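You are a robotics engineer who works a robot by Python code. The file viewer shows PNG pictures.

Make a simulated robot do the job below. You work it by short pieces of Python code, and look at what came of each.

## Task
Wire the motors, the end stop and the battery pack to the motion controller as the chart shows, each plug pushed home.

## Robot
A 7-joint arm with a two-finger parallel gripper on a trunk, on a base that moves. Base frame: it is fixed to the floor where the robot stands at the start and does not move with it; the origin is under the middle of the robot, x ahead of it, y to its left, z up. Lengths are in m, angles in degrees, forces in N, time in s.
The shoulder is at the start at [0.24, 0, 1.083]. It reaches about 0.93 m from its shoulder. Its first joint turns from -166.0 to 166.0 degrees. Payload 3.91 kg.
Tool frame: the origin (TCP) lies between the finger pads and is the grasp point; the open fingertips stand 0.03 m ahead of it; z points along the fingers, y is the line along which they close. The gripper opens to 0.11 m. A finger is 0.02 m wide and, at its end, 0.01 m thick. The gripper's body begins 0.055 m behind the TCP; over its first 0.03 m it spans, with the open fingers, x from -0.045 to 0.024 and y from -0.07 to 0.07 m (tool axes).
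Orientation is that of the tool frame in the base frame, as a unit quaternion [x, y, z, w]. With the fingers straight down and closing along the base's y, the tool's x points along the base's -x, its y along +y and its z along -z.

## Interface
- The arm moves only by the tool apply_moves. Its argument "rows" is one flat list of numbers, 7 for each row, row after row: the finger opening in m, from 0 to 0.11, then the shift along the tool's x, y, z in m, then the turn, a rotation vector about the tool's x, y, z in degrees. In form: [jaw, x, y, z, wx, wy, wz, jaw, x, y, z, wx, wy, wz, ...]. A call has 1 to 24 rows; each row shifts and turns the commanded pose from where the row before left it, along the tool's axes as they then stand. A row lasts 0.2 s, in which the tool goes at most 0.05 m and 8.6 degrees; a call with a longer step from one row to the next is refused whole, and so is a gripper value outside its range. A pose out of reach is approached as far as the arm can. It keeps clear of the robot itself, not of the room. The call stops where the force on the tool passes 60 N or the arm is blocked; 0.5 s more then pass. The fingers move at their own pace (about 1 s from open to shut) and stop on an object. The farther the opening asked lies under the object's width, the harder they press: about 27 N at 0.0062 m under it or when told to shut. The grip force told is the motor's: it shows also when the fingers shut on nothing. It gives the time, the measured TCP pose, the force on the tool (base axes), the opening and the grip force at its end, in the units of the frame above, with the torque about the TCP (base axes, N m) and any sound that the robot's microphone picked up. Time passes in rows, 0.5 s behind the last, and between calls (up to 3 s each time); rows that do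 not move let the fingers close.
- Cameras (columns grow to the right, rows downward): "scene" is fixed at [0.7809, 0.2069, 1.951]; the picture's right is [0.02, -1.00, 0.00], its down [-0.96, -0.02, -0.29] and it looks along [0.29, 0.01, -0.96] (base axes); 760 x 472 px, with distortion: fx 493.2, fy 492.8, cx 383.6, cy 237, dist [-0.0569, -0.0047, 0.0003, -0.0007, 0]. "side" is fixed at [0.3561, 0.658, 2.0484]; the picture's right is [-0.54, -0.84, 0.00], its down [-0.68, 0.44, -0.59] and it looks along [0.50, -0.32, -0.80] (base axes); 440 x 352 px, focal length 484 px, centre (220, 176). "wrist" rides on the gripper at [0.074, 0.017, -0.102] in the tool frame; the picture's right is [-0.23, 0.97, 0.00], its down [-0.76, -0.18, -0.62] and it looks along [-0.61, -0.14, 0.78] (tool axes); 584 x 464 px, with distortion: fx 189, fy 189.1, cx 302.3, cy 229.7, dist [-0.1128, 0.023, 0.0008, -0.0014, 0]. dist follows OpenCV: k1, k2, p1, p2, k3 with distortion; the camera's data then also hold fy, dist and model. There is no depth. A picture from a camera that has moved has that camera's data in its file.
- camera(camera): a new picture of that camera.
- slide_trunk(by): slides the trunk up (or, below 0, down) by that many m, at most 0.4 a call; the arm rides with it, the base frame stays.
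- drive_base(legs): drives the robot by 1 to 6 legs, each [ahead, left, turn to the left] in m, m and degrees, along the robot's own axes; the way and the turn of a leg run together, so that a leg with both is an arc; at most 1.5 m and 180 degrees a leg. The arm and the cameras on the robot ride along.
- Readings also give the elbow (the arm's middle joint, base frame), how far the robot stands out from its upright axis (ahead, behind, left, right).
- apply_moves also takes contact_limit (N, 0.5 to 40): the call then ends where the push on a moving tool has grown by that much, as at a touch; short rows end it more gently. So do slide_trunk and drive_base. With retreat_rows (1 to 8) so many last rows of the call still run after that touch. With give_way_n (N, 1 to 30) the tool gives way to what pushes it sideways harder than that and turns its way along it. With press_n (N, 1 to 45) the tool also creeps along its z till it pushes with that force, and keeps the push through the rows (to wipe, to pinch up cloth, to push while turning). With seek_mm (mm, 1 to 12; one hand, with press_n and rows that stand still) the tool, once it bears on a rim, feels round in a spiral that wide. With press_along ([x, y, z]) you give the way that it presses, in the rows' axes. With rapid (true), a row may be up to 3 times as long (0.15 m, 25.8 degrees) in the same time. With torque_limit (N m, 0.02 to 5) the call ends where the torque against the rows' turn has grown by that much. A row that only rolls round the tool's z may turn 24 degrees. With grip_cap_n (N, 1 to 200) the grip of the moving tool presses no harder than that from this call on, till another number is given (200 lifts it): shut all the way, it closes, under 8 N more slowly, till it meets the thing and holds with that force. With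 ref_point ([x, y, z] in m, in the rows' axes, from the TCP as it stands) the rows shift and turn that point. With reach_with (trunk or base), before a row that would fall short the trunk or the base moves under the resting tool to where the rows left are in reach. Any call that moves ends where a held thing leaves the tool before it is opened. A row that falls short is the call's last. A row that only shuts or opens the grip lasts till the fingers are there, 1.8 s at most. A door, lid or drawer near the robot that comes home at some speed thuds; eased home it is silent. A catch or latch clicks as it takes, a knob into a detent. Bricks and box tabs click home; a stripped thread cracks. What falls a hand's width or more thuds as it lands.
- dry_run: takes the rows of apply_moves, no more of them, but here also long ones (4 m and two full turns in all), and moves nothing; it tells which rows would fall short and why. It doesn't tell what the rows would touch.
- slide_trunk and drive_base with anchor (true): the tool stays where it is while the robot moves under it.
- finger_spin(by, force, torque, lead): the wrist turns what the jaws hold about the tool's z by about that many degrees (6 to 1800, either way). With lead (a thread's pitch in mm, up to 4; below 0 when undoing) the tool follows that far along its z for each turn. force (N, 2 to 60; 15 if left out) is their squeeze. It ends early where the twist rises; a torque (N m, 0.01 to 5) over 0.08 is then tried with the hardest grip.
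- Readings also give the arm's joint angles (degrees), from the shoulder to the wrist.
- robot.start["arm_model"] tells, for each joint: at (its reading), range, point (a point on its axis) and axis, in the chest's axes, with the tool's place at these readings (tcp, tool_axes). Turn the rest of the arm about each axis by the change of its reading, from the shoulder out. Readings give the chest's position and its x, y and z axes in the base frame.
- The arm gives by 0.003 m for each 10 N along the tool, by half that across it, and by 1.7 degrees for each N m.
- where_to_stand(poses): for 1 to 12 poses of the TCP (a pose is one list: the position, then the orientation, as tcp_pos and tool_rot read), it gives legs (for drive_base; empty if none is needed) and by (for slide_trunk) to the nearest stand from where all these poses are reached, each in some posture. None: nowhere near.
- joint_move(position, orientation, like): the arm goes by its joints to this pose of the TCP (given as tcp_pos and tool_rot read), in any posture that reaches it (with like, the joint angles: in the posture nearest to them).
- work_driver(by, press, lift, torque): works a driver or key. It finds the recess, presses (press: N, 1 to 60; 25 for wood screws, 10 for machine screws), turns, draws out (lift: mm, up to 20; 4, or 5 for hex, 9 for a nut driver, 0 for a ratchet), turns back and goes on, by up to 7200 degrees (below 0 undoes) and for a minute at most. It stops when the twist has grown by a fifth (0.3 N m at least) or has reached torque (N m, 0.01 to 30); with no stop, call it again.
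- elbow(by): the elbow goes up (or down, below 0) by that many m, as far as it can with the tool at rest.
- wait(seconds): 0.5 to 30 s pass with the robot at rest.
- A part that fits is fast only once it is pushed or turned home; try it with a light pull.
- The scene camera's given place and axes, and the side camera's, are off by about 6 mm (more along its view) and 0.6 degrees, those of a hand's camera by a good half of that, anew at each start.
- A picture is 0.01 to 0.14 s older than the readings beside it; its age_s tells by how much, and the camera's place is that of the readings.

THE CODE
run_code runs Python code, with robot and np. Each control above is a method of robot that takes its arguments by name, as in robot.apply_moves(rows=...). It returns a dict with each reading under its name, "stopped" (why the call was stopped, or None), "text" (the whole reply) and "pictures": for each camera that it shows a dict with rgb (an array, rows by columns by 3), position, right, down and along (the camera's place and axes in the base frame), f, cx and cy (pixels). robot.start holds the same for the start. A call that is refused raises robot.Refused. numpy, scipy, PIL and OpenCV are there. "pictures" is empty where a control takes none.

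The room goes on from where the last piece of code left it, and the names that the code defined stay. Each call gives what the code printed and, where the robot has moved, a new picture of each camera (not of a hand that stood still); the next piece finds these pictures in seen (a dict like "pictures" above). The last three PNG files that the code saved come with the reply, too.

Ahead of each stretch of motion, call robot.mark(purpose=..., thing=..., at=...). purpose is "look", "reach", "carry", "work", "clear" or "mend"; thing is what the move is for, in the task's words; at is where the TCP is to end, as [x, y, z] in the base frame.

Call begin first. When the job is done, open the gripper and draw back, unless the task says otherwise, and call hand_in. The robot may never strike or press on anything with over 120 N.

Request:
begin()

```text
The code runs in /workdir/runs/start0.
time_s: 0.0
tcp_pos: [0.576, -0.2463, 0.9997]
tool_rot: [0.001, 1.0, 0.001, 0.0]
force: [0.9, 0.5, -0.4]
ft_torque: [0.0, 0.02, -0.03]
opening: 0.1099
finger_force: 0.1
joint angles: [94.9, 94.8, -73.8, 117.4, -78.1, 102.1, -155.6]
elbow: [0.2421, -0.3599, 1.1249]
trunk travel left (down, up): [-0.598, 0.085]
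robot x, y, heading: [-0.0024, 0.0022, 0.2]
stands out: [0.624, 0.34, 0.34, 0.426]
chest position: [0.1398, 0.0002, 1.0835]
chest axes: [[1.0, 0.0, 0.0], [0.0, 1.0, 0.0], [0.0, 0.0, 1.0]]
at 0 s; pictures: scene, wrist, side
```

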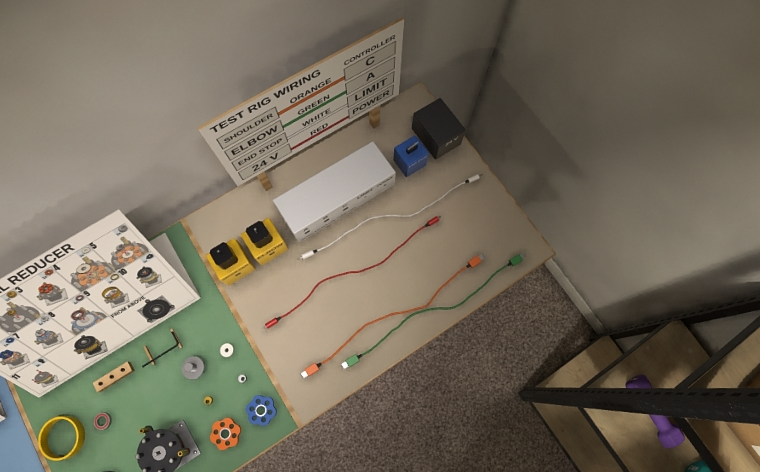

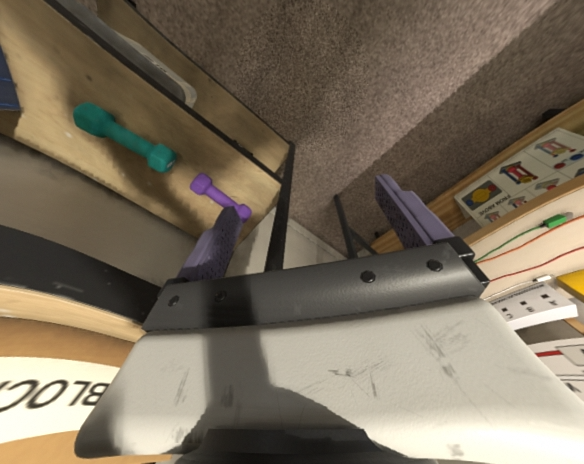

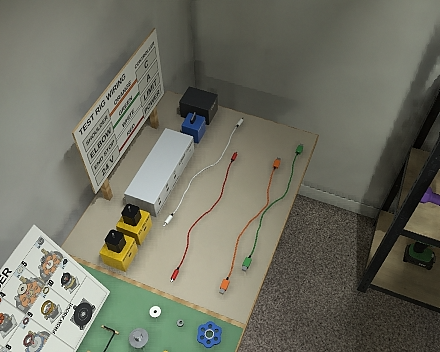

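```python
from PIL import Image
import cv2, json
s=robot.start
for k,v in s.items():
    if k!='pictures': print(k, v)
for k,p in s['pictures'].items():
    print(k,{a:b for a,b in p.items() if a!='rgb'})
def crop(img,box,sc,name):
    im=Image.fromarray(img).crop(box); im=im.resize((im.width*sc,im.height*sc),Image.LANCZOS); im.save(name)
crop(s['pictures']['scene']['rgb'],(180,0,570,400),4,'a.png')
crop(s['pictures']['side']['rgb'],(60,20,330,310),5,'b.png')
```

```text
stopped None
text time_s: 0.0
tcp_pos: [0.576, -0.2463, 0.9997]
tool_rot: [0.001, 1.0, 0.001, 0.0]
force: [0.9, 0.5, -0.4]
ft_torque: [0.0, 0.02, -0.03]
opening: 0.1099
finger_force: 0.1
joint angles: [94.9, 94.8, -73.8, 117.4, -78.1, 102.1, -155.6]
elbow: [0.2421, -0.3599, 1.1249]
trunk travel left (down, up): [-0.598, 0.085]
robot x, y, heading: [-0.0024, 0.0022, 0.2]
stands out: [0.624, 0.34, 0.34, 0.426]
chest position: [0.1398, 0.0002, 1.0835]
chest axes: [[1.0, 0.0, 0.0], [0.0, 1.0, 0.0], [0.0, 0.0, 1.0]]
time_s 0.0
tcp_pos [0.576, -0.2463, 0.9997]
tool_rot [0.001, 1.0, 0.001, 0.0]
force [0.9, 0.5, -0.4]
ft_torque [0.0, 0.02, -0.03]
opening 0.1099
finger_force 0.1
joint angles [94.9, 94.8, -73.8, 117.4, -78.1, 102.1, -155.6]
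elbow [0.2421, -0.3599, 1.1249]
trunk travel left (down, up) [-0.598, 0.085]
robot x, y, heading [-0.0024, 0.0022, 0.2]
stands out [0.624, 0.34, 0.34, 0.426]
chest position [0.1398, 0.0002, 1.0835]
chest axes [[1.0, 0.0, 0.0], [0.0, 1.0, 0.0], [0.0, 0.0, 1.0]]
arm_model {'at': [94.94, 94.78, -73.75, 117.42, -78.06, 102.07, -155.58], 'range': [[-164.0, 164.0], [-66.0, 124.0], [-147.0, 147.0], [2.0, 147.0], [-164.0, 164.0], [-115.0, 115.0], [-172.0, 172.0]], 'point': [[0.1, 0.0, 0.1], [0.1, 0.0, 0.0], [0.0907, -0.1072, 0.009], [0.1029, -0.3595, 0.0398], [0.2183, -0.345, 0.071], [0.4363, -0.246, 0.1222], [0.4363, -0.246, 0.0522]], 'axis': [[0.0, 0.0, -1.0], [-0.9963, 0.0862, 0.0], [-0.0859, -0.9928, 0.0833], [-0.2719, 0.1038, 0.9567], [0.8904, 0.4043, 0.2092], [-0.4135, 0.9105, 0.0001], [0.0001, 0.0001, -1.0]], 'slides': [False, False, False, False, False, False, False], 'tcp': [0.4363, -0.246, -0.0828], 'tool_axes': [[-1.0, -0.0001, -0.0001], [-0.0001, 1.0, 0.0001], [0.0001, 0.0001, -1.0]]}
scene {'position': array([0.7809, 0.2069, 1.951 ]), 'right': array([ 0.0214, -0.9998,  0.    ]), 'down': array([-0.9559, -0.0205, -0.2929]), 'along': array([ 0.2928,  0.0063, -0.9562]), 'f': 493.2, 'cx': 383.6, 'cy': 237.0, 'fy': 492.8, 'dist': array([-0.0569, -0.0047,  0.0003, -0.0007,  0.    ]), 'model': 'radial', 'age_s': 0.046}
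wrist {'position': array([ 0.5023, -0.2281,  1.1028]), 'right': array([ 2.268e-01,  9.740e-01, -1.000e-04]), 'down': array([ 0.7618, -0.1773,  0.6231]), 'along': array([ 0.6069, -0.1414, -0.7821]), 'f': 189.0, 'cx': 302.3, 'cy': 229.7, 'fy': 189.1, 'dist': array([-0.1128,  0.023 ,  0.0008, -0.0014,  0.    ]), 'model': 'radial', 'age_s': 0.053}
side {'position': array([0.3561, 0.658 , 2.0484]), 'right': array([-0.5432, -0.8396,  0.    ]), 'down': array([-0.6751,  0.4368, -0.5945]), 'along': array([ 0.4992, -0.323 , -0.8041]), 'f': 483.6, 'cx': 220.0, 'cy': 176.0, 'age_s': 0.049}
at 0 s; pictures: a.png, b.png
```

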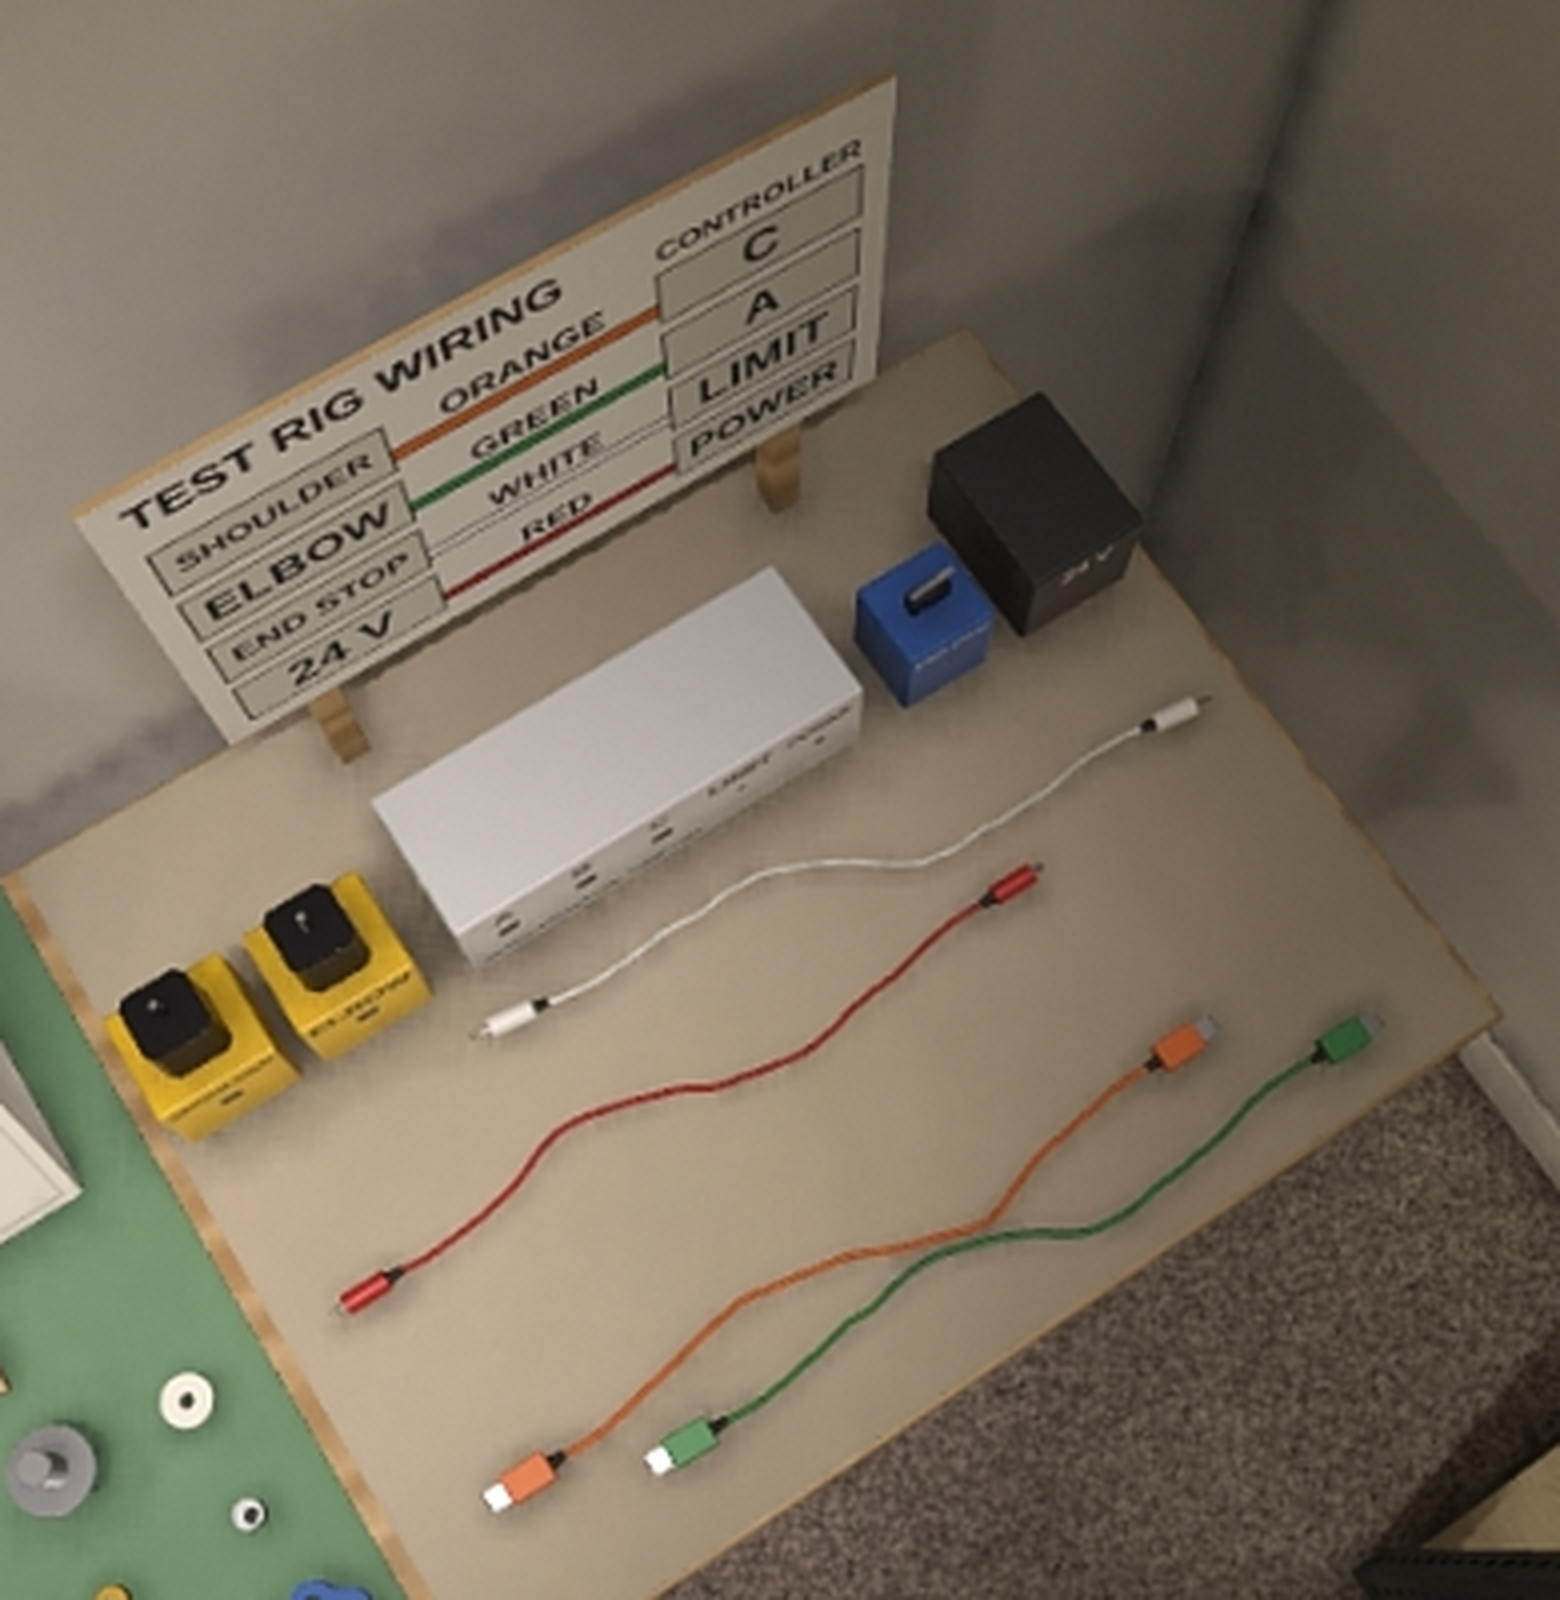

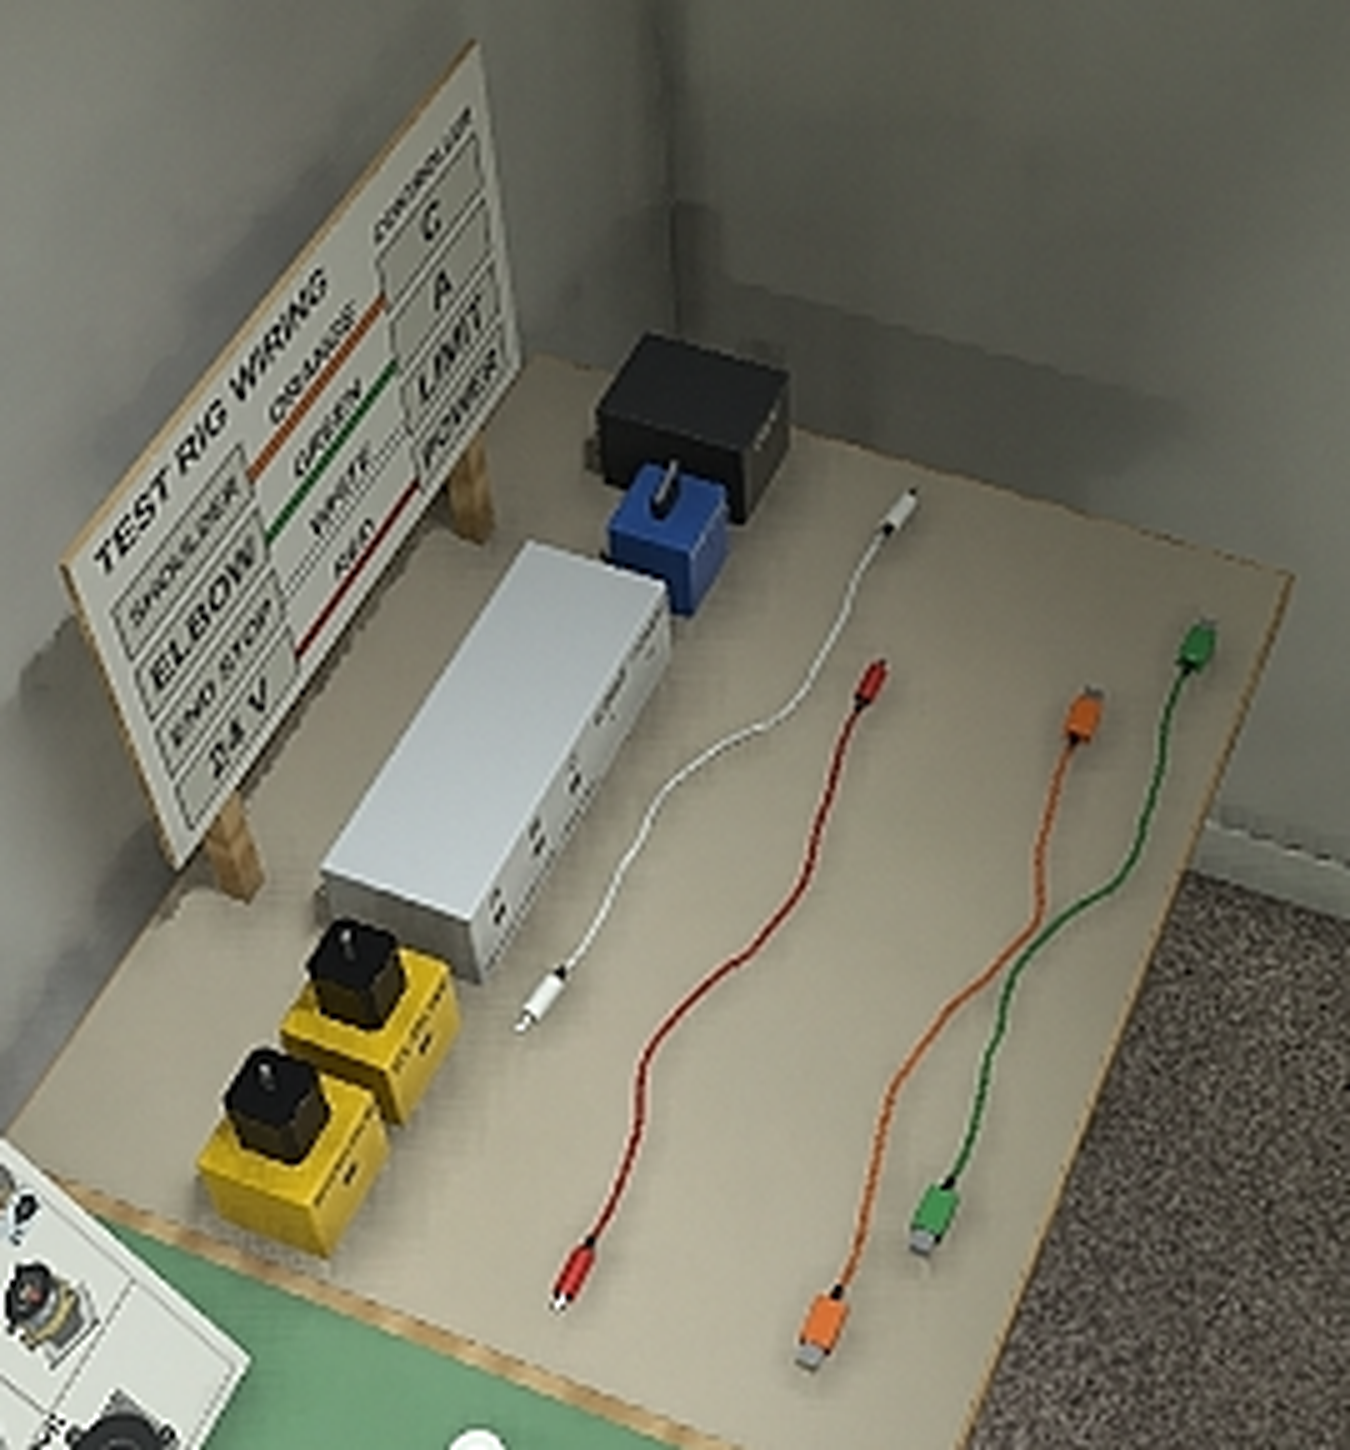

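```python
from scipy.spatial.transform import Rotation as Rot
from scipy.optimize import least_squares
np.set_printoptions(precision=4,suppress=True,linewidth=150)
def camR(c): return np.array([c['right'],c['down'],c['along']]).T
def Kd(c):
    K=np.array([[c['f'],0,c['cx']],[0,c.get('fy',c['f']),c['cy']],[0,0,1.]]); d=np.array(c.get('dist',np.zeros(5)),float); return K,d
def ray(c,uv):
    K,d=Kd(c)
    p=cv2.undistortPointsIter(np.array([[uv]],float),K,d,None,None,(3,100,1e-10))[0,0] if hasattr(cv2,'undistortPointsIter') else cv2.undistortPoints(np.array([[uv]],float),K,d)[0,0]
    v=camR(c)@np.array([p[0],p[1],1.]); return np.array(c['position'],float),v/np.linalg.norm(v)
def proj(c,P):
    P=np.atleast_2d(P); K,d=Kd(c); q=(P-c['position'])@camR(c)
    uv,_=cv2.projectPoints(q.astype(float),np.zeros(3),np.zeros(3),K,d); return uv[:,0]
def tri(rays):
    A=np.zeros((3,3));b=np.zeros(3)
    for o,v in rays:
        M=np.eye(3)-np.outer(v,v);A+=M;b+=M@o
    P=np.linalg.solve(A,b); return P,[np.linalg.norm(np.cross(P-o,v)) for o,v in rays]
def onz(c,uv,z):
    o,v=ray(c,uv); return o+v*(z-o[2])/v[2]
def avg(cam,n=8):
    ims=[]
    for i in range(n):
        r=robot.camera(camera=cam); p=r['pictures'][cam]; ims.append(p['rgb'].astype(float))
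    p=dict(p); p['rgb']=np.clip(np.mean(ims,0)+.5,0,255).astype(np.uint8); p['sd']=np.std(ims,0).mean(); return p,r
SC,r=avg('scene',4); SD,r=avg('side',4); print(r['text'],SC['sd'],SD['sd'])
def A(x,y): return (180+x/4-.5,y/4-.5)
def B(x,y): return (60+x/5-.5,20+y/5-.5)
pts={'ctl FL top':((460,936),(472,921)),'ctl FR top':((862,689),(665,582)),'ctl BL top':((372,802),(322,871)),'ctl BR top':((771,566),(530,542)),'ctl FL bot':((477,968),(482,982)),
'table FR':((1502,1017),(1294,576)),'green R':((1345,1041),(1197,648)),'green L':((690,1443),(935,1210)),'orange L':((527,1478),(825,1322)),'orange R':((1180,1046),(1083,718)),
'red L':((365,1293),(575,1272)),'red R':((1013,884),(871,683)),'white L':((510,1019),(542,997)),'white R':((1175,714),(901,512)),'chart TR':((894,74),(474,42)),'chart TL':((76,514),(65,565)),
'bat FR top':((1143,520),(789,373)),'bat FL top':((1034,583),(742,448)),'A':((509,928),(500,913)),'B':((586,881),(540,843)),'C':((662,834),(576,785)),'elb':((368,1015),(427,1043)),'sho':((232,1097),(352,1172))}
for k,(a,b) in pts.items():
    P,e=tri([ray(SC,A(*a)),ray(SD,B(*b))]); print(k,P,np.round(e[0]*2,4))
```

```text
taken 0.6036180310659163 0.6045500027487319
ctl FL top [1.1021 0.4094 0.8917] 0.0168
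ctl FR top [1.2567 0.1864 0.8977] 0.0145
ctl BL top [1.1811 0.466  0.8916] 0.0181
ctl BR top [1.3346 0.2413 0.8972] 0.0164
ctl FL bot [1.1028 0.4107 0.8257] 0.017
table FR [ 1.0879 -0.2006  0.8228] 0.0151
green R [ 1.0696 -0.1028  0.8298] 0.014
green L [0.8308 0.2727 0.8319] 0.0161
orange L [0.8089 0.3609 0.8332] 0.0181
orange R [ 1.064  -0.0051  0.8301] 0.015
red L [0.9079 0.4587 0.8328] 0.0184
red R [1.1616 0.0925 0.831 ] 0.0152
white L [1.07   0.3877 0.8331] 0.017
white R [ 1.2751 -0.0086  0.8308] 0.0149
chart TR [1.4496 0.1816 1.1821] 0.0109
chart TL [1.2039 0.5383 1.1813] 0.0157
bat FR top [1.3716 0.0194 0.8981] 0.0141
bat FL top [1.325  0.0861 0.9032] 0.0143
A [1.1163 0.3869 0.8634] 0.017
B [1.1448 0.3435 0.8672] 0.0167
C [1.1779 0.3013 0.8573] 0.0178
elb [1.0623 0.4639 0.8627] 0.018
sho [1.012  0.5365 0.8639] 0.0188
at 0 s; pictures: none, as the robot has not moved
```

```python
W0,r=avg('wrist',3)
crop(W0['rgb'],(0,0,584,464),3,'a.png')
crop(SC['rgb'],(440,172,760,472),4,'b.png')
crop(SD['rgb'],(240,60,440,352),4,'c.png')
print(proj(SC,np.array(r['tcp_pos'])) if 'tcp_pos' in r else r.keys())
```

```text
dict_keys(['stopped', 'text', 'taken', 'pictures'])
at 0 s; pictures: a.png, b.png, c.png
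```

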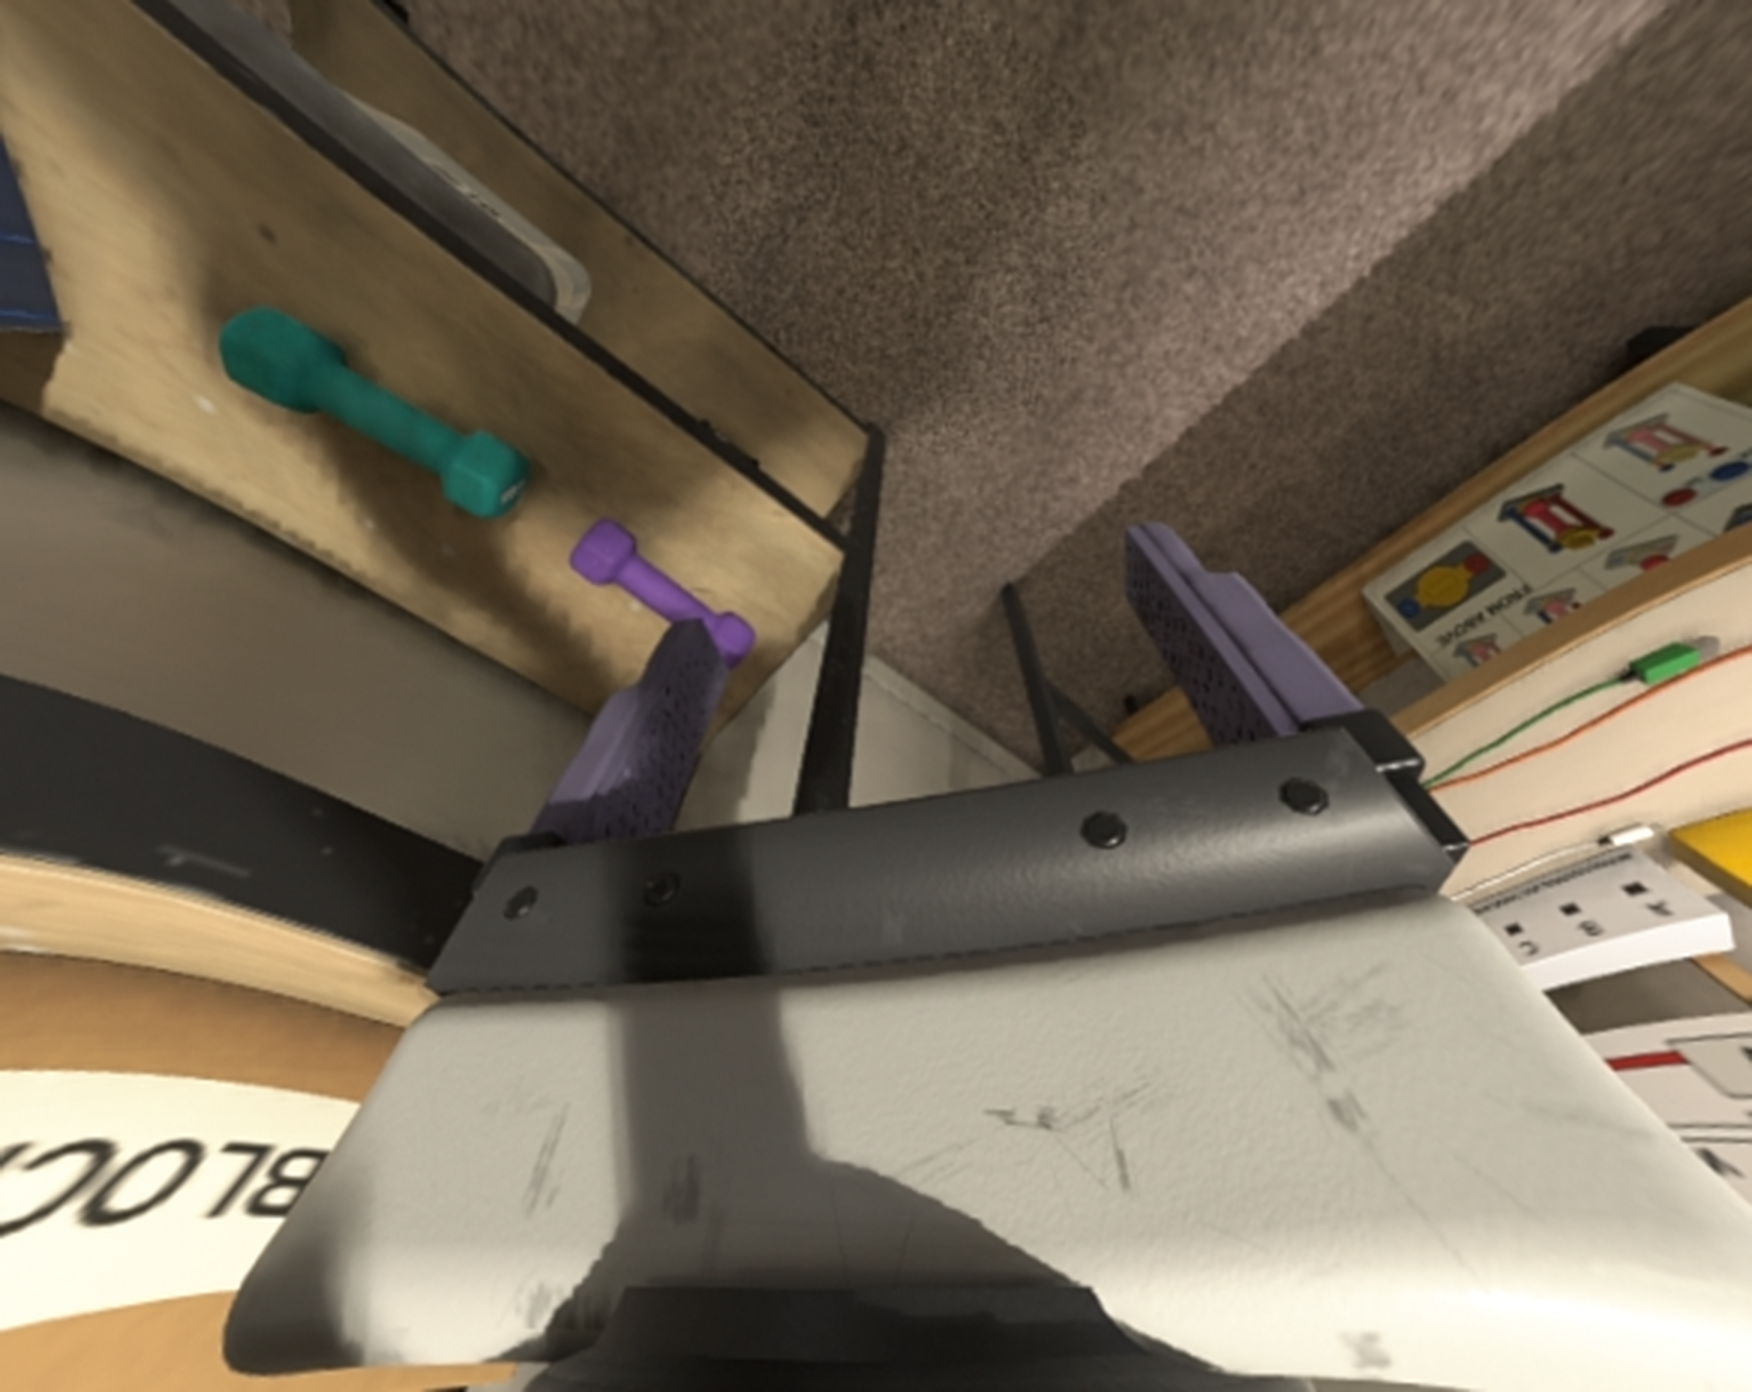

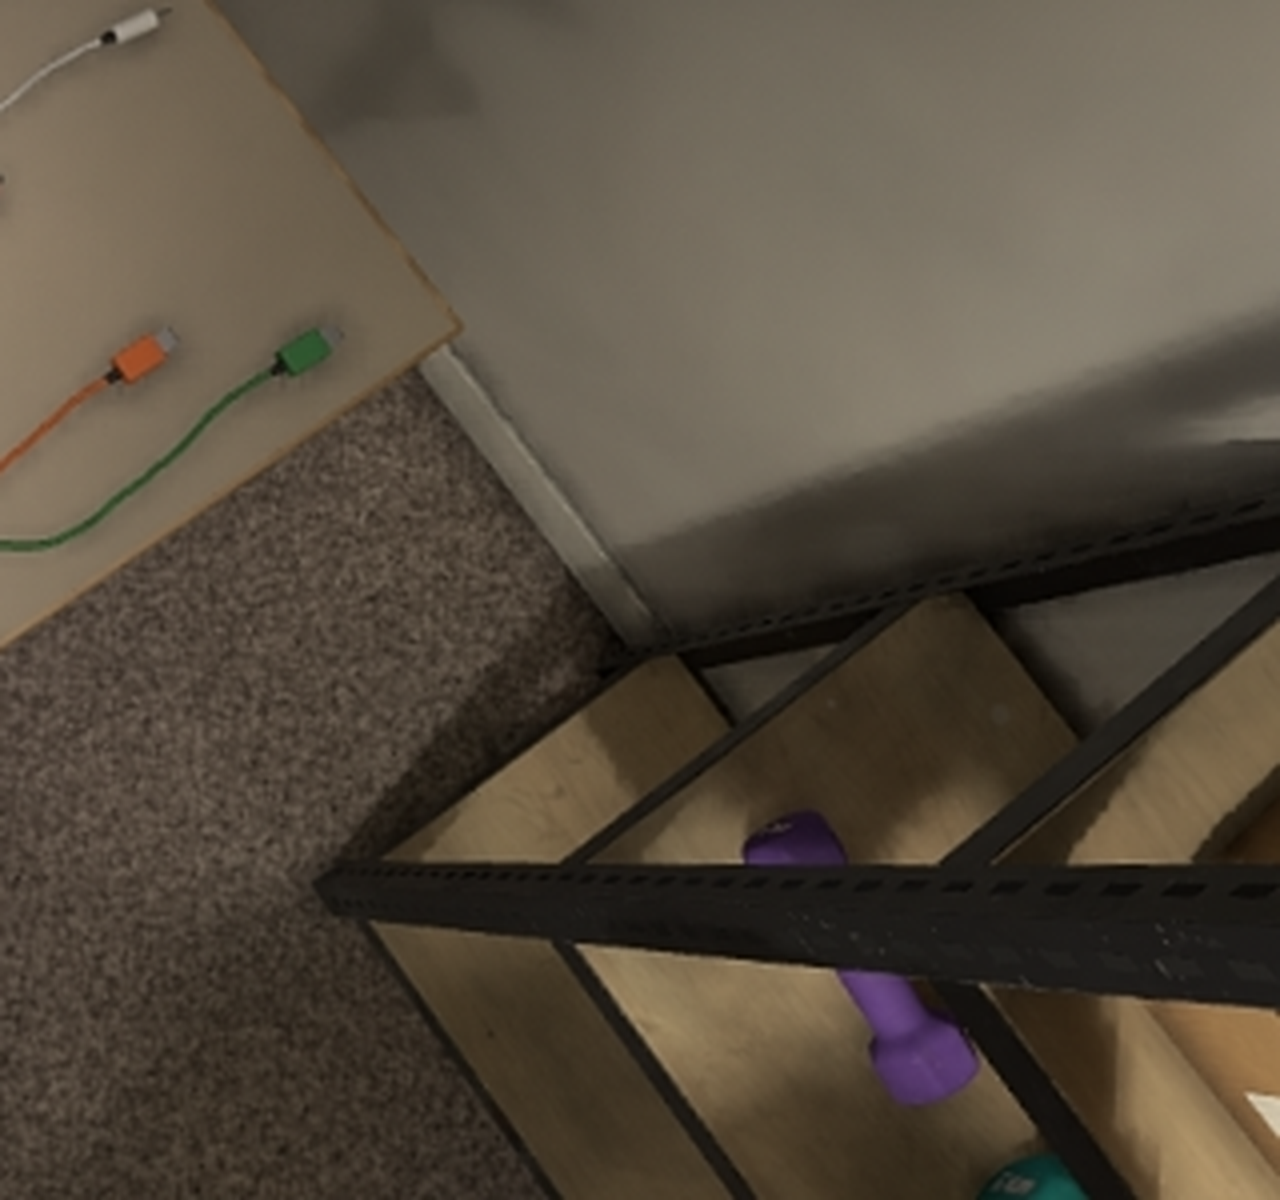

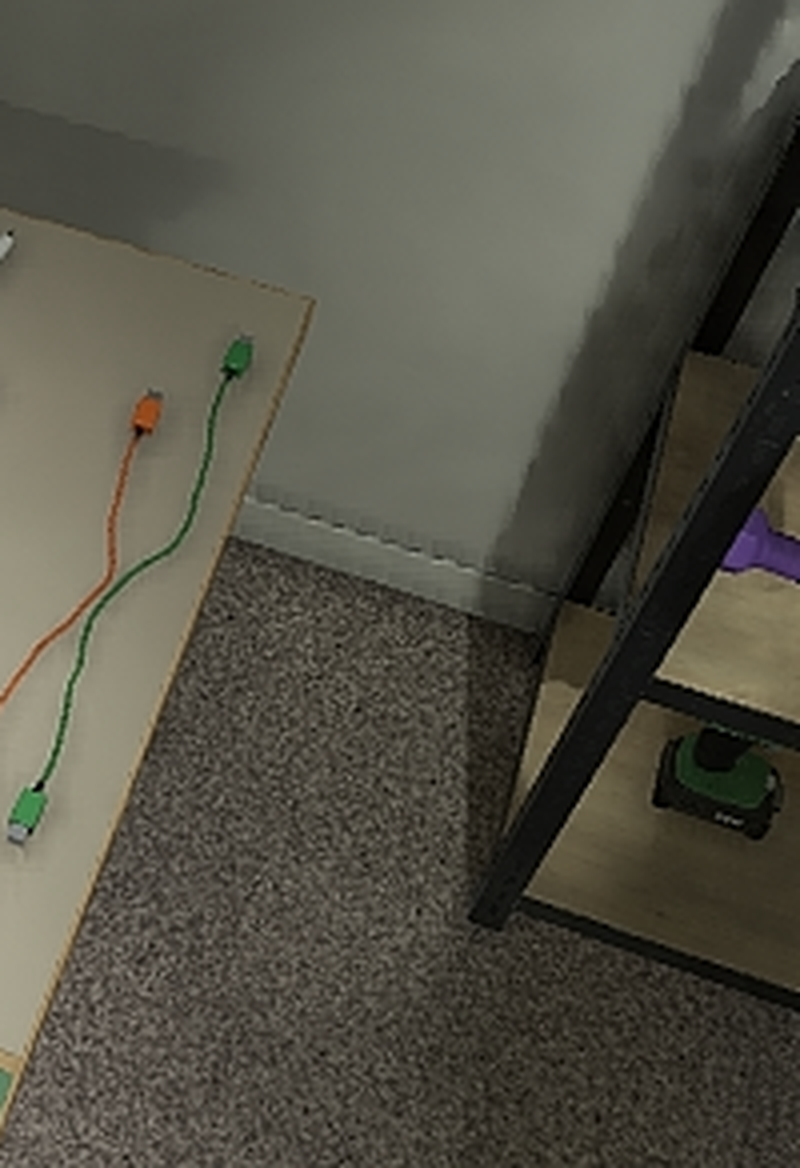

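```python
TH=np.radians(34.7)
RT=Rot.from_euler('z',TH).as_matrix()
def T(P): return np.asarray(P)@RT   # base->table
def Bf(P): return np.asarray(P)@RT.T
print('post front',T(onz(SC,(440+315/4,172+885/4),0)),T(onz(SD,(240+470/4,60+918/4),0)),T(onz(W0,(880/3,428/3),0)))
print('post back',T(onz(SC,(440+598/4,172+662/4),0)))
print('wall',T(onz(SC,(440+420/4,172+368/4),0)),T(onz(SC,(440+625/4,172+640/4),0)),T(onz(SD,(240+232/4,60+538/4),0)),T(onz(SD,(240+535/4,60+632/4),0)))
print('tcp',T(s['tcp_pos']),'elbow',T(s['elbow']))
P0={}
for k,(a,b) in pts.items():
    P,e=tri([ray(SC,A(*a)),ray(SD,B(*b))]); P0[k]=T(P); print(k,T(P))
for uv in [(555,254),(300,430),(240,468),(421,83),(181,219)]: print(uv,T(onz(SC,uv,0.823)))
for k,uv in {'green L':(1665,663),'A':(1635,889),'B':(1571,908),'C':(1513,929),'white L':(1632,836)}.items():
    uv=(uv[0]/3-.5,uv[1]/3-.5); a,b=pts[k]
    print(k,uv,proj(W0,Bf(P0[k])),tri([ray(SC,A(*a)),ray(SD,B(*b)),ray(W0,uv)]))
```

```text
post front [ 0.455  -0.6901  0.    ] [ 0.4324 -0.7115  0.    ] [ 0.421  -0.6995  0.    ]
post back [ 0.4644 -1.0528  0.    ]
wall [ 0.797  -1.0918 -0.    ] [ 0.4657 -1.0893  0.    ] [ 0.8301 -1.1055  0.    ] [ 0.4423 -1.1131  0.    ]
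tcp [ 0.3333 -0.5304  0.9997] elbow [-0.0058 -0.4337  1.1249]
ctl FL top [ 1.1392 -0.2908  0.8917]
ctl FR top [ 1.1394 -0.5622  0.8977]
ctl BL top [ 1.2364 -0.2893  0.8916]
ctl BR top [ 1.2346 -0.5614  0.8972]
ctl FL bot [ 1.1405 -0.2902  0.8257]
table FR [ 0.7802 -0.7842  0.8228]
green R [ 0.8209 -0.6934  0.8298]
green L [ 0.8383 -0.2488  0.8319]
orange L [ 0.8705 -0.1638  0.8332]
orange R [ 0.8718 -0.61    0.8301]
red L [ 1.0076 -0.1397  0.8328]
red R [ 1.0077 -0.5852  0.831 ]
white L [ 1.1004 -0.2904  0.8331]
white R [ 1.0434 -0.7329  0.8308]
chart TR [ 1.2952 -0.6759  1.1821]
chart TL [ 1.2963 -0.2428  1.1813]
bat FR top [ 1.1387 -0.7648  0.8981]
bat FL top [ 1.1384 -0.6835  0.9032]
A [ 1.138  -0.3174  0.8634]
B [ 1.1367 -0.3692  0.8672]
C [ 1.1399 -0.4228  0.8573]
elb [ 1.1374 -0.2233  0.8627]
sho [ 1.1374 -0.1351  0.8639]
(555, 254) [ 0.7871 -0.7826  0.823 ]
(300, 430) [ 0.7842 -0.0747  0.823 ]
(240, 468) [0.7877 0.0726 0.823 ]
(421, 83) [ 1.3512 -0.785   0.823 ]
(181, 219) [ 1.3593 -0.0778  0.823 ]
green L (554.5, 220.5) [[569.6498 226.6091]] (array([0.8334, 0.2705, 0.8117]), [np.float64(0.009820626449725403), np.float64(0.009146942386782968), np.float64(0.0037358428231236366)])
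A (544.5, 295.8333333333333) [[555.011  302.0652]] (array([1.1239, 0.3867, 0.844 ]), [np.float64(0.010146515313036404), np.float64(0.009320386316954702), np.float64(0.00324197931132765)])
B (523.1666666666666, 302.1666666666667) [[532.9701 309.518 ]] (array([1.154 , 0.3429, 0.8439]), [np.float64(0.01025153742484204), np.float64(0.00995718491601275), np.float64(0.004599030212114324)])
C (503.8333333333333, 309.1666666666667) [[509.6733 313.2487]] (array([1.185 , 0.3   , 0.8418]), [np.float64(0.009983498414227496), np.float64(0.009199129720636433), np.float64(0.002021435194327923)])
white L (543.5, 278.1666666666667) [[553.8583 283.8624]] (array([1.0769, 0.3874, 0.8131]), [np.float64(0.010205800136053694), np.float64(0.009296814304029132), np.float64(0.003224732696969275)])
at 0 s; pictures: none, as the robot has not moved
```

```python
AM=s['arm_model']
q0=np.array(AM['at']);PT=np.array(AM['point']);AX=np.array(AM['axis']);AX/=np.linalg.norm(AX,axis=1)[:,None];RG=np.array(AM['range'])
def fk(q):
    R=np.eye(3);t=np.zeros(3);pp=[];aa=[]
    for i in range(7):
        pp.append(R@PT[i]+t);aa.append(R@AX[i])
        Ri=Rot.from_rotvec(AX[i]*np.radians(q[i]-q0[i])).as_matrix()
        t=t+R@(PT[i]-Ri@PT[i]);R=R@Ri
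    return R@np.array(AM['tcp'])+t,R@np.array(AM['tool_axes']).T,np.array(pp),np.array(aa)
print(fk(np.zeros(7)))
RD=np.diag([-1.,1,-1])
def Rt(yaw,tilt=0):  # tool orientation in table frame
    return Rot.from_euler('z',yaw,degrees=True).as_matrix()@Rot.from_euler('y',-tilt,degrees=True).as_matrix()@RD
def ik(pT,RTt,base,zc,qi,ez):
    Rb=Rot.from_euler('z',base[2],degrees=True).as_matrix(); c=np.array([base[0],base[1],zc])+Rb@np.array([0.142,0,0])
    def f(q):
        p,R,pp,_=fk(q)
        sh,el,wr=pp[1],pp[3],pp[5]; d=(wr-sh)/np.linalg.norm(wr-sh); e=(el-sh)-d*((el-sh)@d)
        rgt=np.cross(d,[0,0,1]);rgt/=np.linalg.norm(rgt);up=np.cross(rgt,d)
        sw=np.degrees(np.arctan2(e@up,e@rgt))
        return np.r_[(Rb@p+c-pT)*100,Rot.from_matrix(Rb@R@RTt.T).as_rotvec()*30,(sw-ez)*0.05]
    o=least_squares(f,qi); p,R,pp,_=fk(o.x)
    return o.x,np.linalg.norm(o.fun),Rb@pp[3]+c
poses=[('wR',1.043,-0.733,.84,-90),('end',1.12,-0.625,.87,0),('rR',1.008,-.585,.84,-90),('bat',1.12,-.724,.87,0),('wL',1.1,-.29,.84,90),('lim',1.12,-.476,.87,0),('rL',1.0,-.27,.84,90),('pow',1.12,-.528,.87,0),
('oL',.87,-.164,.84,90),('sho',1.12,-.135,.87,0),('oR',.88,-.5,.84,-90),('C',1.12,-.423,.87,0),('gL',.838,-.249,.84,90),('elb',1.12,-.223,.87,0),('gR',.84,-.57,.84,-90),('A',1.12,-.317,.87,0)]
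for base in [(0.36,-0.28,-10),(0.26,-0.17,0)]:
  for ez in (5,35):
    print(base,ez)
    for n,x,y,z,yaw in poses:
        q,e,el=ik(np.array([x,y,z]),Rt(yaw),base,1.0835,np.array([60,80,-74,80,102,-90,24-yaw]),ez)
        print(' ',n,np.round(q),round(e,2),np.round(el,2),'post',round(np.hypot(max(el[0]-.45,0),max(el[1]+.69,0)),2))
print(robot.dry_run(rows=[0.11,-0.2,0.2,0,0,0,0,0.11,0,0,0,0,0,-90])['text'])
```

```text
(array([ 0.1  ,  0.   , -0.925]), array([[-1.    ,  0.0002, -0.0001],
       [ 0.0002,  1.    , -0.    ],
       [ 0.0001, -0.    , -1.    ]]), array([[ 0.1   ,  0.    ,  0.1   ],
       [ 0.1   ,  0.    ,  0.    ],
       [ 0.1   , -0.    , -0.108 ],
       [ 0.1353,  0.    , -0.36  ],
       [ 0.1   ,  0.    , -0.4751],
       [ 0.1   ,  0.    , -0.72  ],
       [ 0.1   ,  0.    , -0.79  ]]), array([[ 0.    ,  0.    , -1.    ],
       [-0.0001, -1.    ,  0.    ],
       [-0.    , -0.    , -1.    ],
       [-0.0001, -1.    ,  0.    ],
       [-0.0001, -0.    , -1.    ],
       [-0.0003, -1.    ,  0.0001],
       [-0.0001, -0.    , -1.    ]]))
(0.36, -0.28, -10) 5
  wR [ 71.  90. -96.  77.  92. -84.  86.] 0.0 [ 0.69 -0.67  1.08] post 0.24
  end [ 59.  93. -94.  78.  93. -86.   9.] 0.0 [ 0.76 -0.65  1.1 ] post 0.31
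  rR [ 76.  91. -97. 106.  89. -83. 111.] 0.0 [ 0.66 -0.68  1.09] post 0.21
  bat [ 58.  92. -95.  60.  94. -87.  -8.] 0.0 [ 0.77 -0.64  1.09] post 0.32
  wL [ 38.  91. -97. 103.  90. -83. -35.] 0.0 [ 0.87 -0.56  1.09] post 0.44
  lim [ 53.  93. -94.  94.  93. -86.  30.] 0.0 [ 0.79 -0.63  1.1 ] post 0.35
  rL [ 44.  92. -97. 123.  88. -83. -21.] 0.0 [ 0.84 -0.59  1.09] post 0.4
  pow [ 56.  93. -94.  90.  93. -86.  23.] 0.0 [ 0.78 -0.64  1.1 ] post 0.33
  oL [ 29.  92. -98. 139.  85. -83.  10.] 0.0 [ 0.9  -0.52  1.09] post 0.48
  sho [ 16.  93. -94.  91.  93. -86.  65.] 0.0 [ 0.94 -0.45  1.1 ] post 0.55
  oR [ 90.  92. -98. 136.  86. -83. 126.] 0.0 [ 0.57 -0.68  1.09] post 0.12
  C [ 49.  93. -94.  97.  93. -86.  37.] 0.0 [ 0.81 -0.61  1.1 ] post 0.37
  gL [  48.   93. -100.  150.   83.  -83.    3.] 0.0 [ 0.82 -0.61  1.09] post 0.38
  elb [ 27.  93. -94.  97.  93. -86.  59.] 0.0 [ 0.91 -0.51  1.1 ] post 0.49
  gR [102.  92. -98. 134.  86. -83. 112.] 0.0 [ 0.5  -0.67  1.09] post 0.05
  A [ 39.  93. -94.  99.  93. -86.  50.] 0.0 [ 0.86 -0.57  1.1 ] post 0.43
(0.36, -0.28, -10) 35
  wR [  65.  108. -121.   77.  117.  -66.   81.] 0.0 [ 0.72 -0.65  1.18] post 0.27
  end [  54.  111. -119.   78.  118.  -68.    4.] 0.0 [ 0.78 -0.62  1.19] post 0.34
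  rR [  69.  114. -116.  106.  109.  -60.  107.] 0.0 [ 0.7  -0.64  1.22] post 0.25
  bat [  53.  106. -122.   60.  121.  -73.  -12.] 0.0 [ 0.79 -0.62  1.17] post 0.34
  wL [  31.  114. -117.  103.  110.  -60.  -39.] 0.0 [ 0.87 -0.52  1.21] post 0.46
  lim [  47.  114. -116.   94.  115.  -65.   25.] 0.0 [ 0.81 -0.59  1.22] post 0.37
  rL [  36.  117. -114.  123.  103.  -57.  -23.] 0.0 [ 0.85 -0.54  1.24] post 0.43
  pow [  50.  113. -117.   90.  116.  -66.   18.] 0.0 [ 0.79 -0.6   1.21] post 0.35
  oL [  22.  119. -111.  139.   96.  -55.   10.] 0.0 [ 0.89 -0.46  1.25] post 0.49
  sho [  10.  114. -117.   91.  115.  -65.   60.] 0.0 [ 0.93 -0.41  1.21] post 0.55
  oR [  83.  119. -111.  136.   98.  -55.  125.] 0.0 [ 0.62 -0.64  1.25] post 0.17
  C [  43.  115. -116.   97.  114.  -64.   32.] 0.0 [ 0.82 -0.57  1.22] post 0.39
  gL [  40.  121. -110.  150.   90.  -54.    5.] 0.0 [ 0.83 -0.54  1.26] post 0.41
  elb [  22.  115. -116.   97.  114.  -64.   54.] 0.0 [ 0.9  -0.47  1.22] post 0.5
  gR [  95.  119. -112.  134.   99.  -55.  110.] 0.0 [ 0.55 -0.64  1.24] post 0.11
  A [  33.  115. -115.   99.  114.  -63.   45.] 0.0 [ 0.86 -0.52  1.22] post 0.45
(0.26, -0.17, 0) 5
  wR [  42.   91. -224.   11.  225.  -78.   40.] 4.82 [ 0.75 -0.43  1.06] post 0.4
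  end [  32.   93. -225.   11.  225.  -81.  -40.] 3.64 [ 0.79 -0.38  1.08] post 0.46
  rR [ 70.  90. -96.  61.  93. -85.  81.] 0.0 [ 0.66 -0.5   1.08] post 0.29
  bat [  38.   93. -224.   11.  225.  -76.  -46.] 8.82 [ 0.77 -0.41  1.08] post 0.43
  wL [ 49.  90. -96.  76.  92. -84. -63.] 0.0 [ 0.76 -0.42  1.08] post 0.41
  lim [ 49.  91. -95.  46.  94. -87.  -3.] 0.0 [ 0.76 -0.42  1.09] post 0.41
  rL [ 62.  91. -97. 102.  90. -83. -50.] 0.0 [ 0.7  -0.47  1.09] post 0.33
  pow [ 45.  91. -95.  29.  95. -88. -15.] 0.0 [ 0.78 -0.4   1.08] post 0.44
  oL [ 64.  92. -98. 130.  87. -83. -24.] 0.0 [ 0.69 -0.48  1.09] post 0.32
  sho [ 33.  92. -94.  74.  94. -86.  40.] 0.0 [ 0.82 -0.34  1.1 ] post 0.51
  oR [ 92.  91. -97. 103.  90. -83. 101.] 0.0 [ 0.52 -0.53  1.09] post 0.17
  C [ 50.  92. -95.  56.  94. -87.   6.] 0.0 [ 0.76 -0.42  1.09] post 0.41
  gL [ 80.  92. -98. 134.  86. -83. -36.] 0.0 [ 0.6  -0.52  1.09] post 0.23
  elb [ 41.  92. -94.  73.  94. -86.  32.] 0.0 [ 0.8  -0.38  1.1 ] post 0.46
  gR [ 99.  91. -96.  98.  90. -83.  89.] 0.0 [ 0.48 -0.53  1.09] post 0.16
  A [ 47.  92. -95.  68.  94. -87.  21.] 0.0 [ 0.77 -0.41  1.09] post 0.43
(0.26, -0.17, 0) 35
  wR [  42.   91. -224.   11.  225.  -78.   40.] 4.82 [ 0.75 -0.43  1.06] post 0.4
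  end [  32.   93. -224.   11.  225.  -81.  -40.] 3.64 [ 0.79 -0.38  1.08] post 0.46
  rR [  65.  104. -123.   61.  120.  -70.   77.] 0.0 [ 0.68 -0.48  1.15] post 0.31
  bat [  38.   93. -225.   11.  225.  -76.  -46.] 8.82 [ 0.77 -0.41  1.08] post 0.43
  wL [  43.  108. -121.   76.  117.  -66.  -68.] 0.0 [ 0.78 -0.39  1.18] post 0.45
  lim [  46.  102. -123.   46.  123.  -76.   -7.] 0.0 [ 0.77 -0.4   1.14] post 0.43
  rL [  55.  113. -117.  102.  110.  -61.  -55.] 0.0 [ 0.72 -0.43  1.21] post 0.38
  pow [  42.   98. -124.   29.  124.  -81.  -18.] 0.0 [ 0.79 -0.39  1.11] post 0.45
  oL [  56.  118. -112.  130.  100.  -56.  -26.] 0.0 [ 0.71 -0.42  1.24] post 0.37
  sho [  28.  109. -120.   74.  119.  -69.   35.] 0.0 [ 0.82 -0.31  1.19] post 0.53
  oR [  86.  114. -117.  103.  110.  -60.   96.] 0.0 [ 0.56 -0.5   1.21] post 0.22
  C [  46.  105. -122.   56.  121.  -74.    2.] 0.0 [ 0.77 -0.4   1.16] post 0.43
  gL [  72.  119. -112.  134.   98.  -55.  -37.] 0.0 [ 0.63 -0.47  1.25] post 0.29
  elb [  36.  109. -120.   73.  119.  -69.   27.] 0.0 [ 0.8  -0.35  1.19] post 0.49
  gR [  92.  113. -118.   98.  111.  -61.   85.] 0.0 [ 0.52 -0.51  1.21] post 0.19
  A [  42.  108. -120.   68.  120.  -71.   16.] 0.0 [ 0.78 -0.38  1.18] post 0.45
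would fall short: row 2 (row 2: joint 6, 7 at its end (1 is at the shoulder); short by 0.002 m and 55.0 degrees; another posture of the arm reaches the last pose; with reach_with the robot looks for a place from which the rows are in reach)
at 0 s; pictures: scene, wrist, side
```

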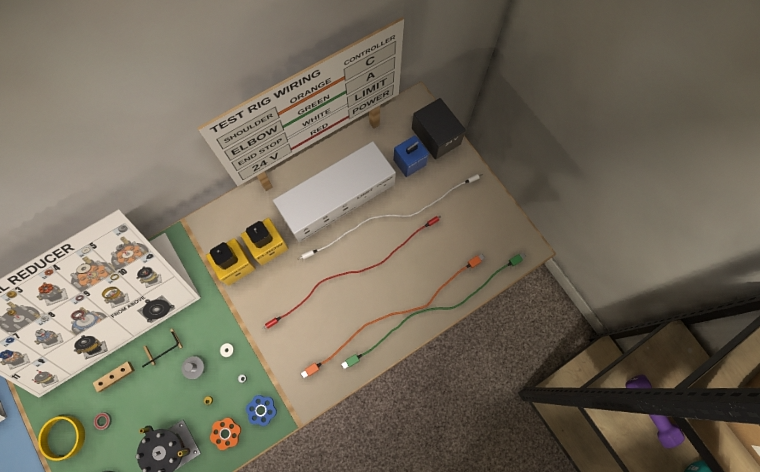

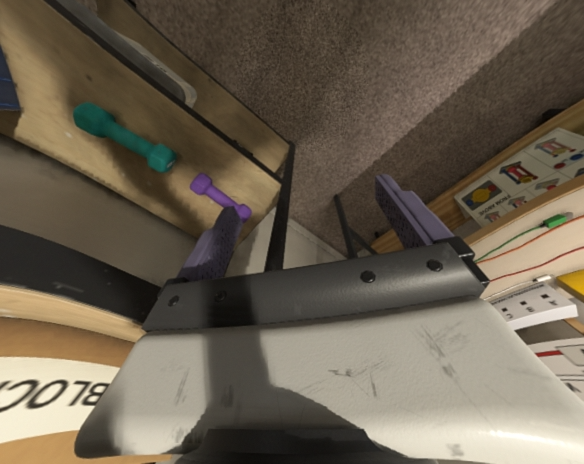

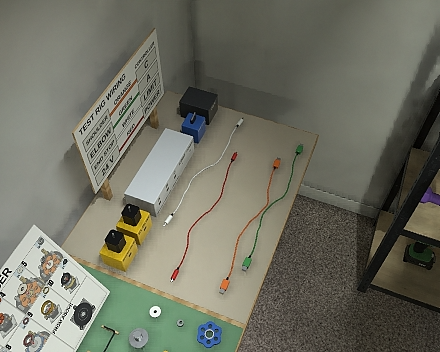

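```python
def R2(a): a=np.radians(a); return np.array([[np.cos(a),-np.sin(a)],[np.sin(a),np.cos(a)]])
def leg(a,b):  # table-frame (x,y,heading)
    ph=b[2]-a[2]; ch=R2(-a[2]-ph/2)@(np.array(b[:2])-np.array(a[:2])); h=np.radians(ph)/2
    if abs(h)>1e-6: ch=ch*h/np.sin(h)
    return [float(ch[0]),float(ch[1]),float(ph)]
b0=(0,0.003,-34.5);b1=(0.22,-0.10,-4);b2=(0.37,-0.26,-4)
legs=[leg(b0,b1),leg(b1,b2)];print(legs)
end=np.r_[np.array(b2[:2])+R2(b2[2])@np.array([0.578,-0.25]),1.0]
robot.mark(purpose='reach',thing='white cable plug for the end stop',at=Bf(end).tolist())
r=robot.drive_base(legs=legs);print(r['text']);print(T(r['tcp_pos']),end)
```

```text
[[0.24453475705211572, -0.02500340081234183, 30.5], [0.16079564333803367, -0.14914677697995307, 0.0]]
time_s: 3.6
tcp_pos: [1.0734, 0.0745, 1.0002]
tool_rot: [-0.263, 0.965, 0.001, 0.0]
force: [0.3, -0.8, 0.6]
ft_torque: [0.01, 0.02, -0.04]
opening: 0.1099
finger_force: 0.0
joint angles: [94.9, 94.8, -73.8, 117.4, -78.1, 102.1, -155.6]
elbow: [0.8473, -0.1887, 1.1241]
trunk travel left (down, up): [-0.598, 0.085]
robot x, y, heading: [0.453, -0.0088, 30.5]
stands out: [0.625, 0.34, 0.34, 0.426]
chest position: [0.5716, 0.0666, 1.0822]
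chest axes: [[0.8614, 0.5079, -0.0002], [-0.5079, 0.8614, 0.0001], [0.0002, 0.0001, 1.0]]
[ 0.9249 -0.5498  1.0002] [ 0.9292 -0.5497  1.    ]
at 4 s; pictures: scene, wrist, side
```

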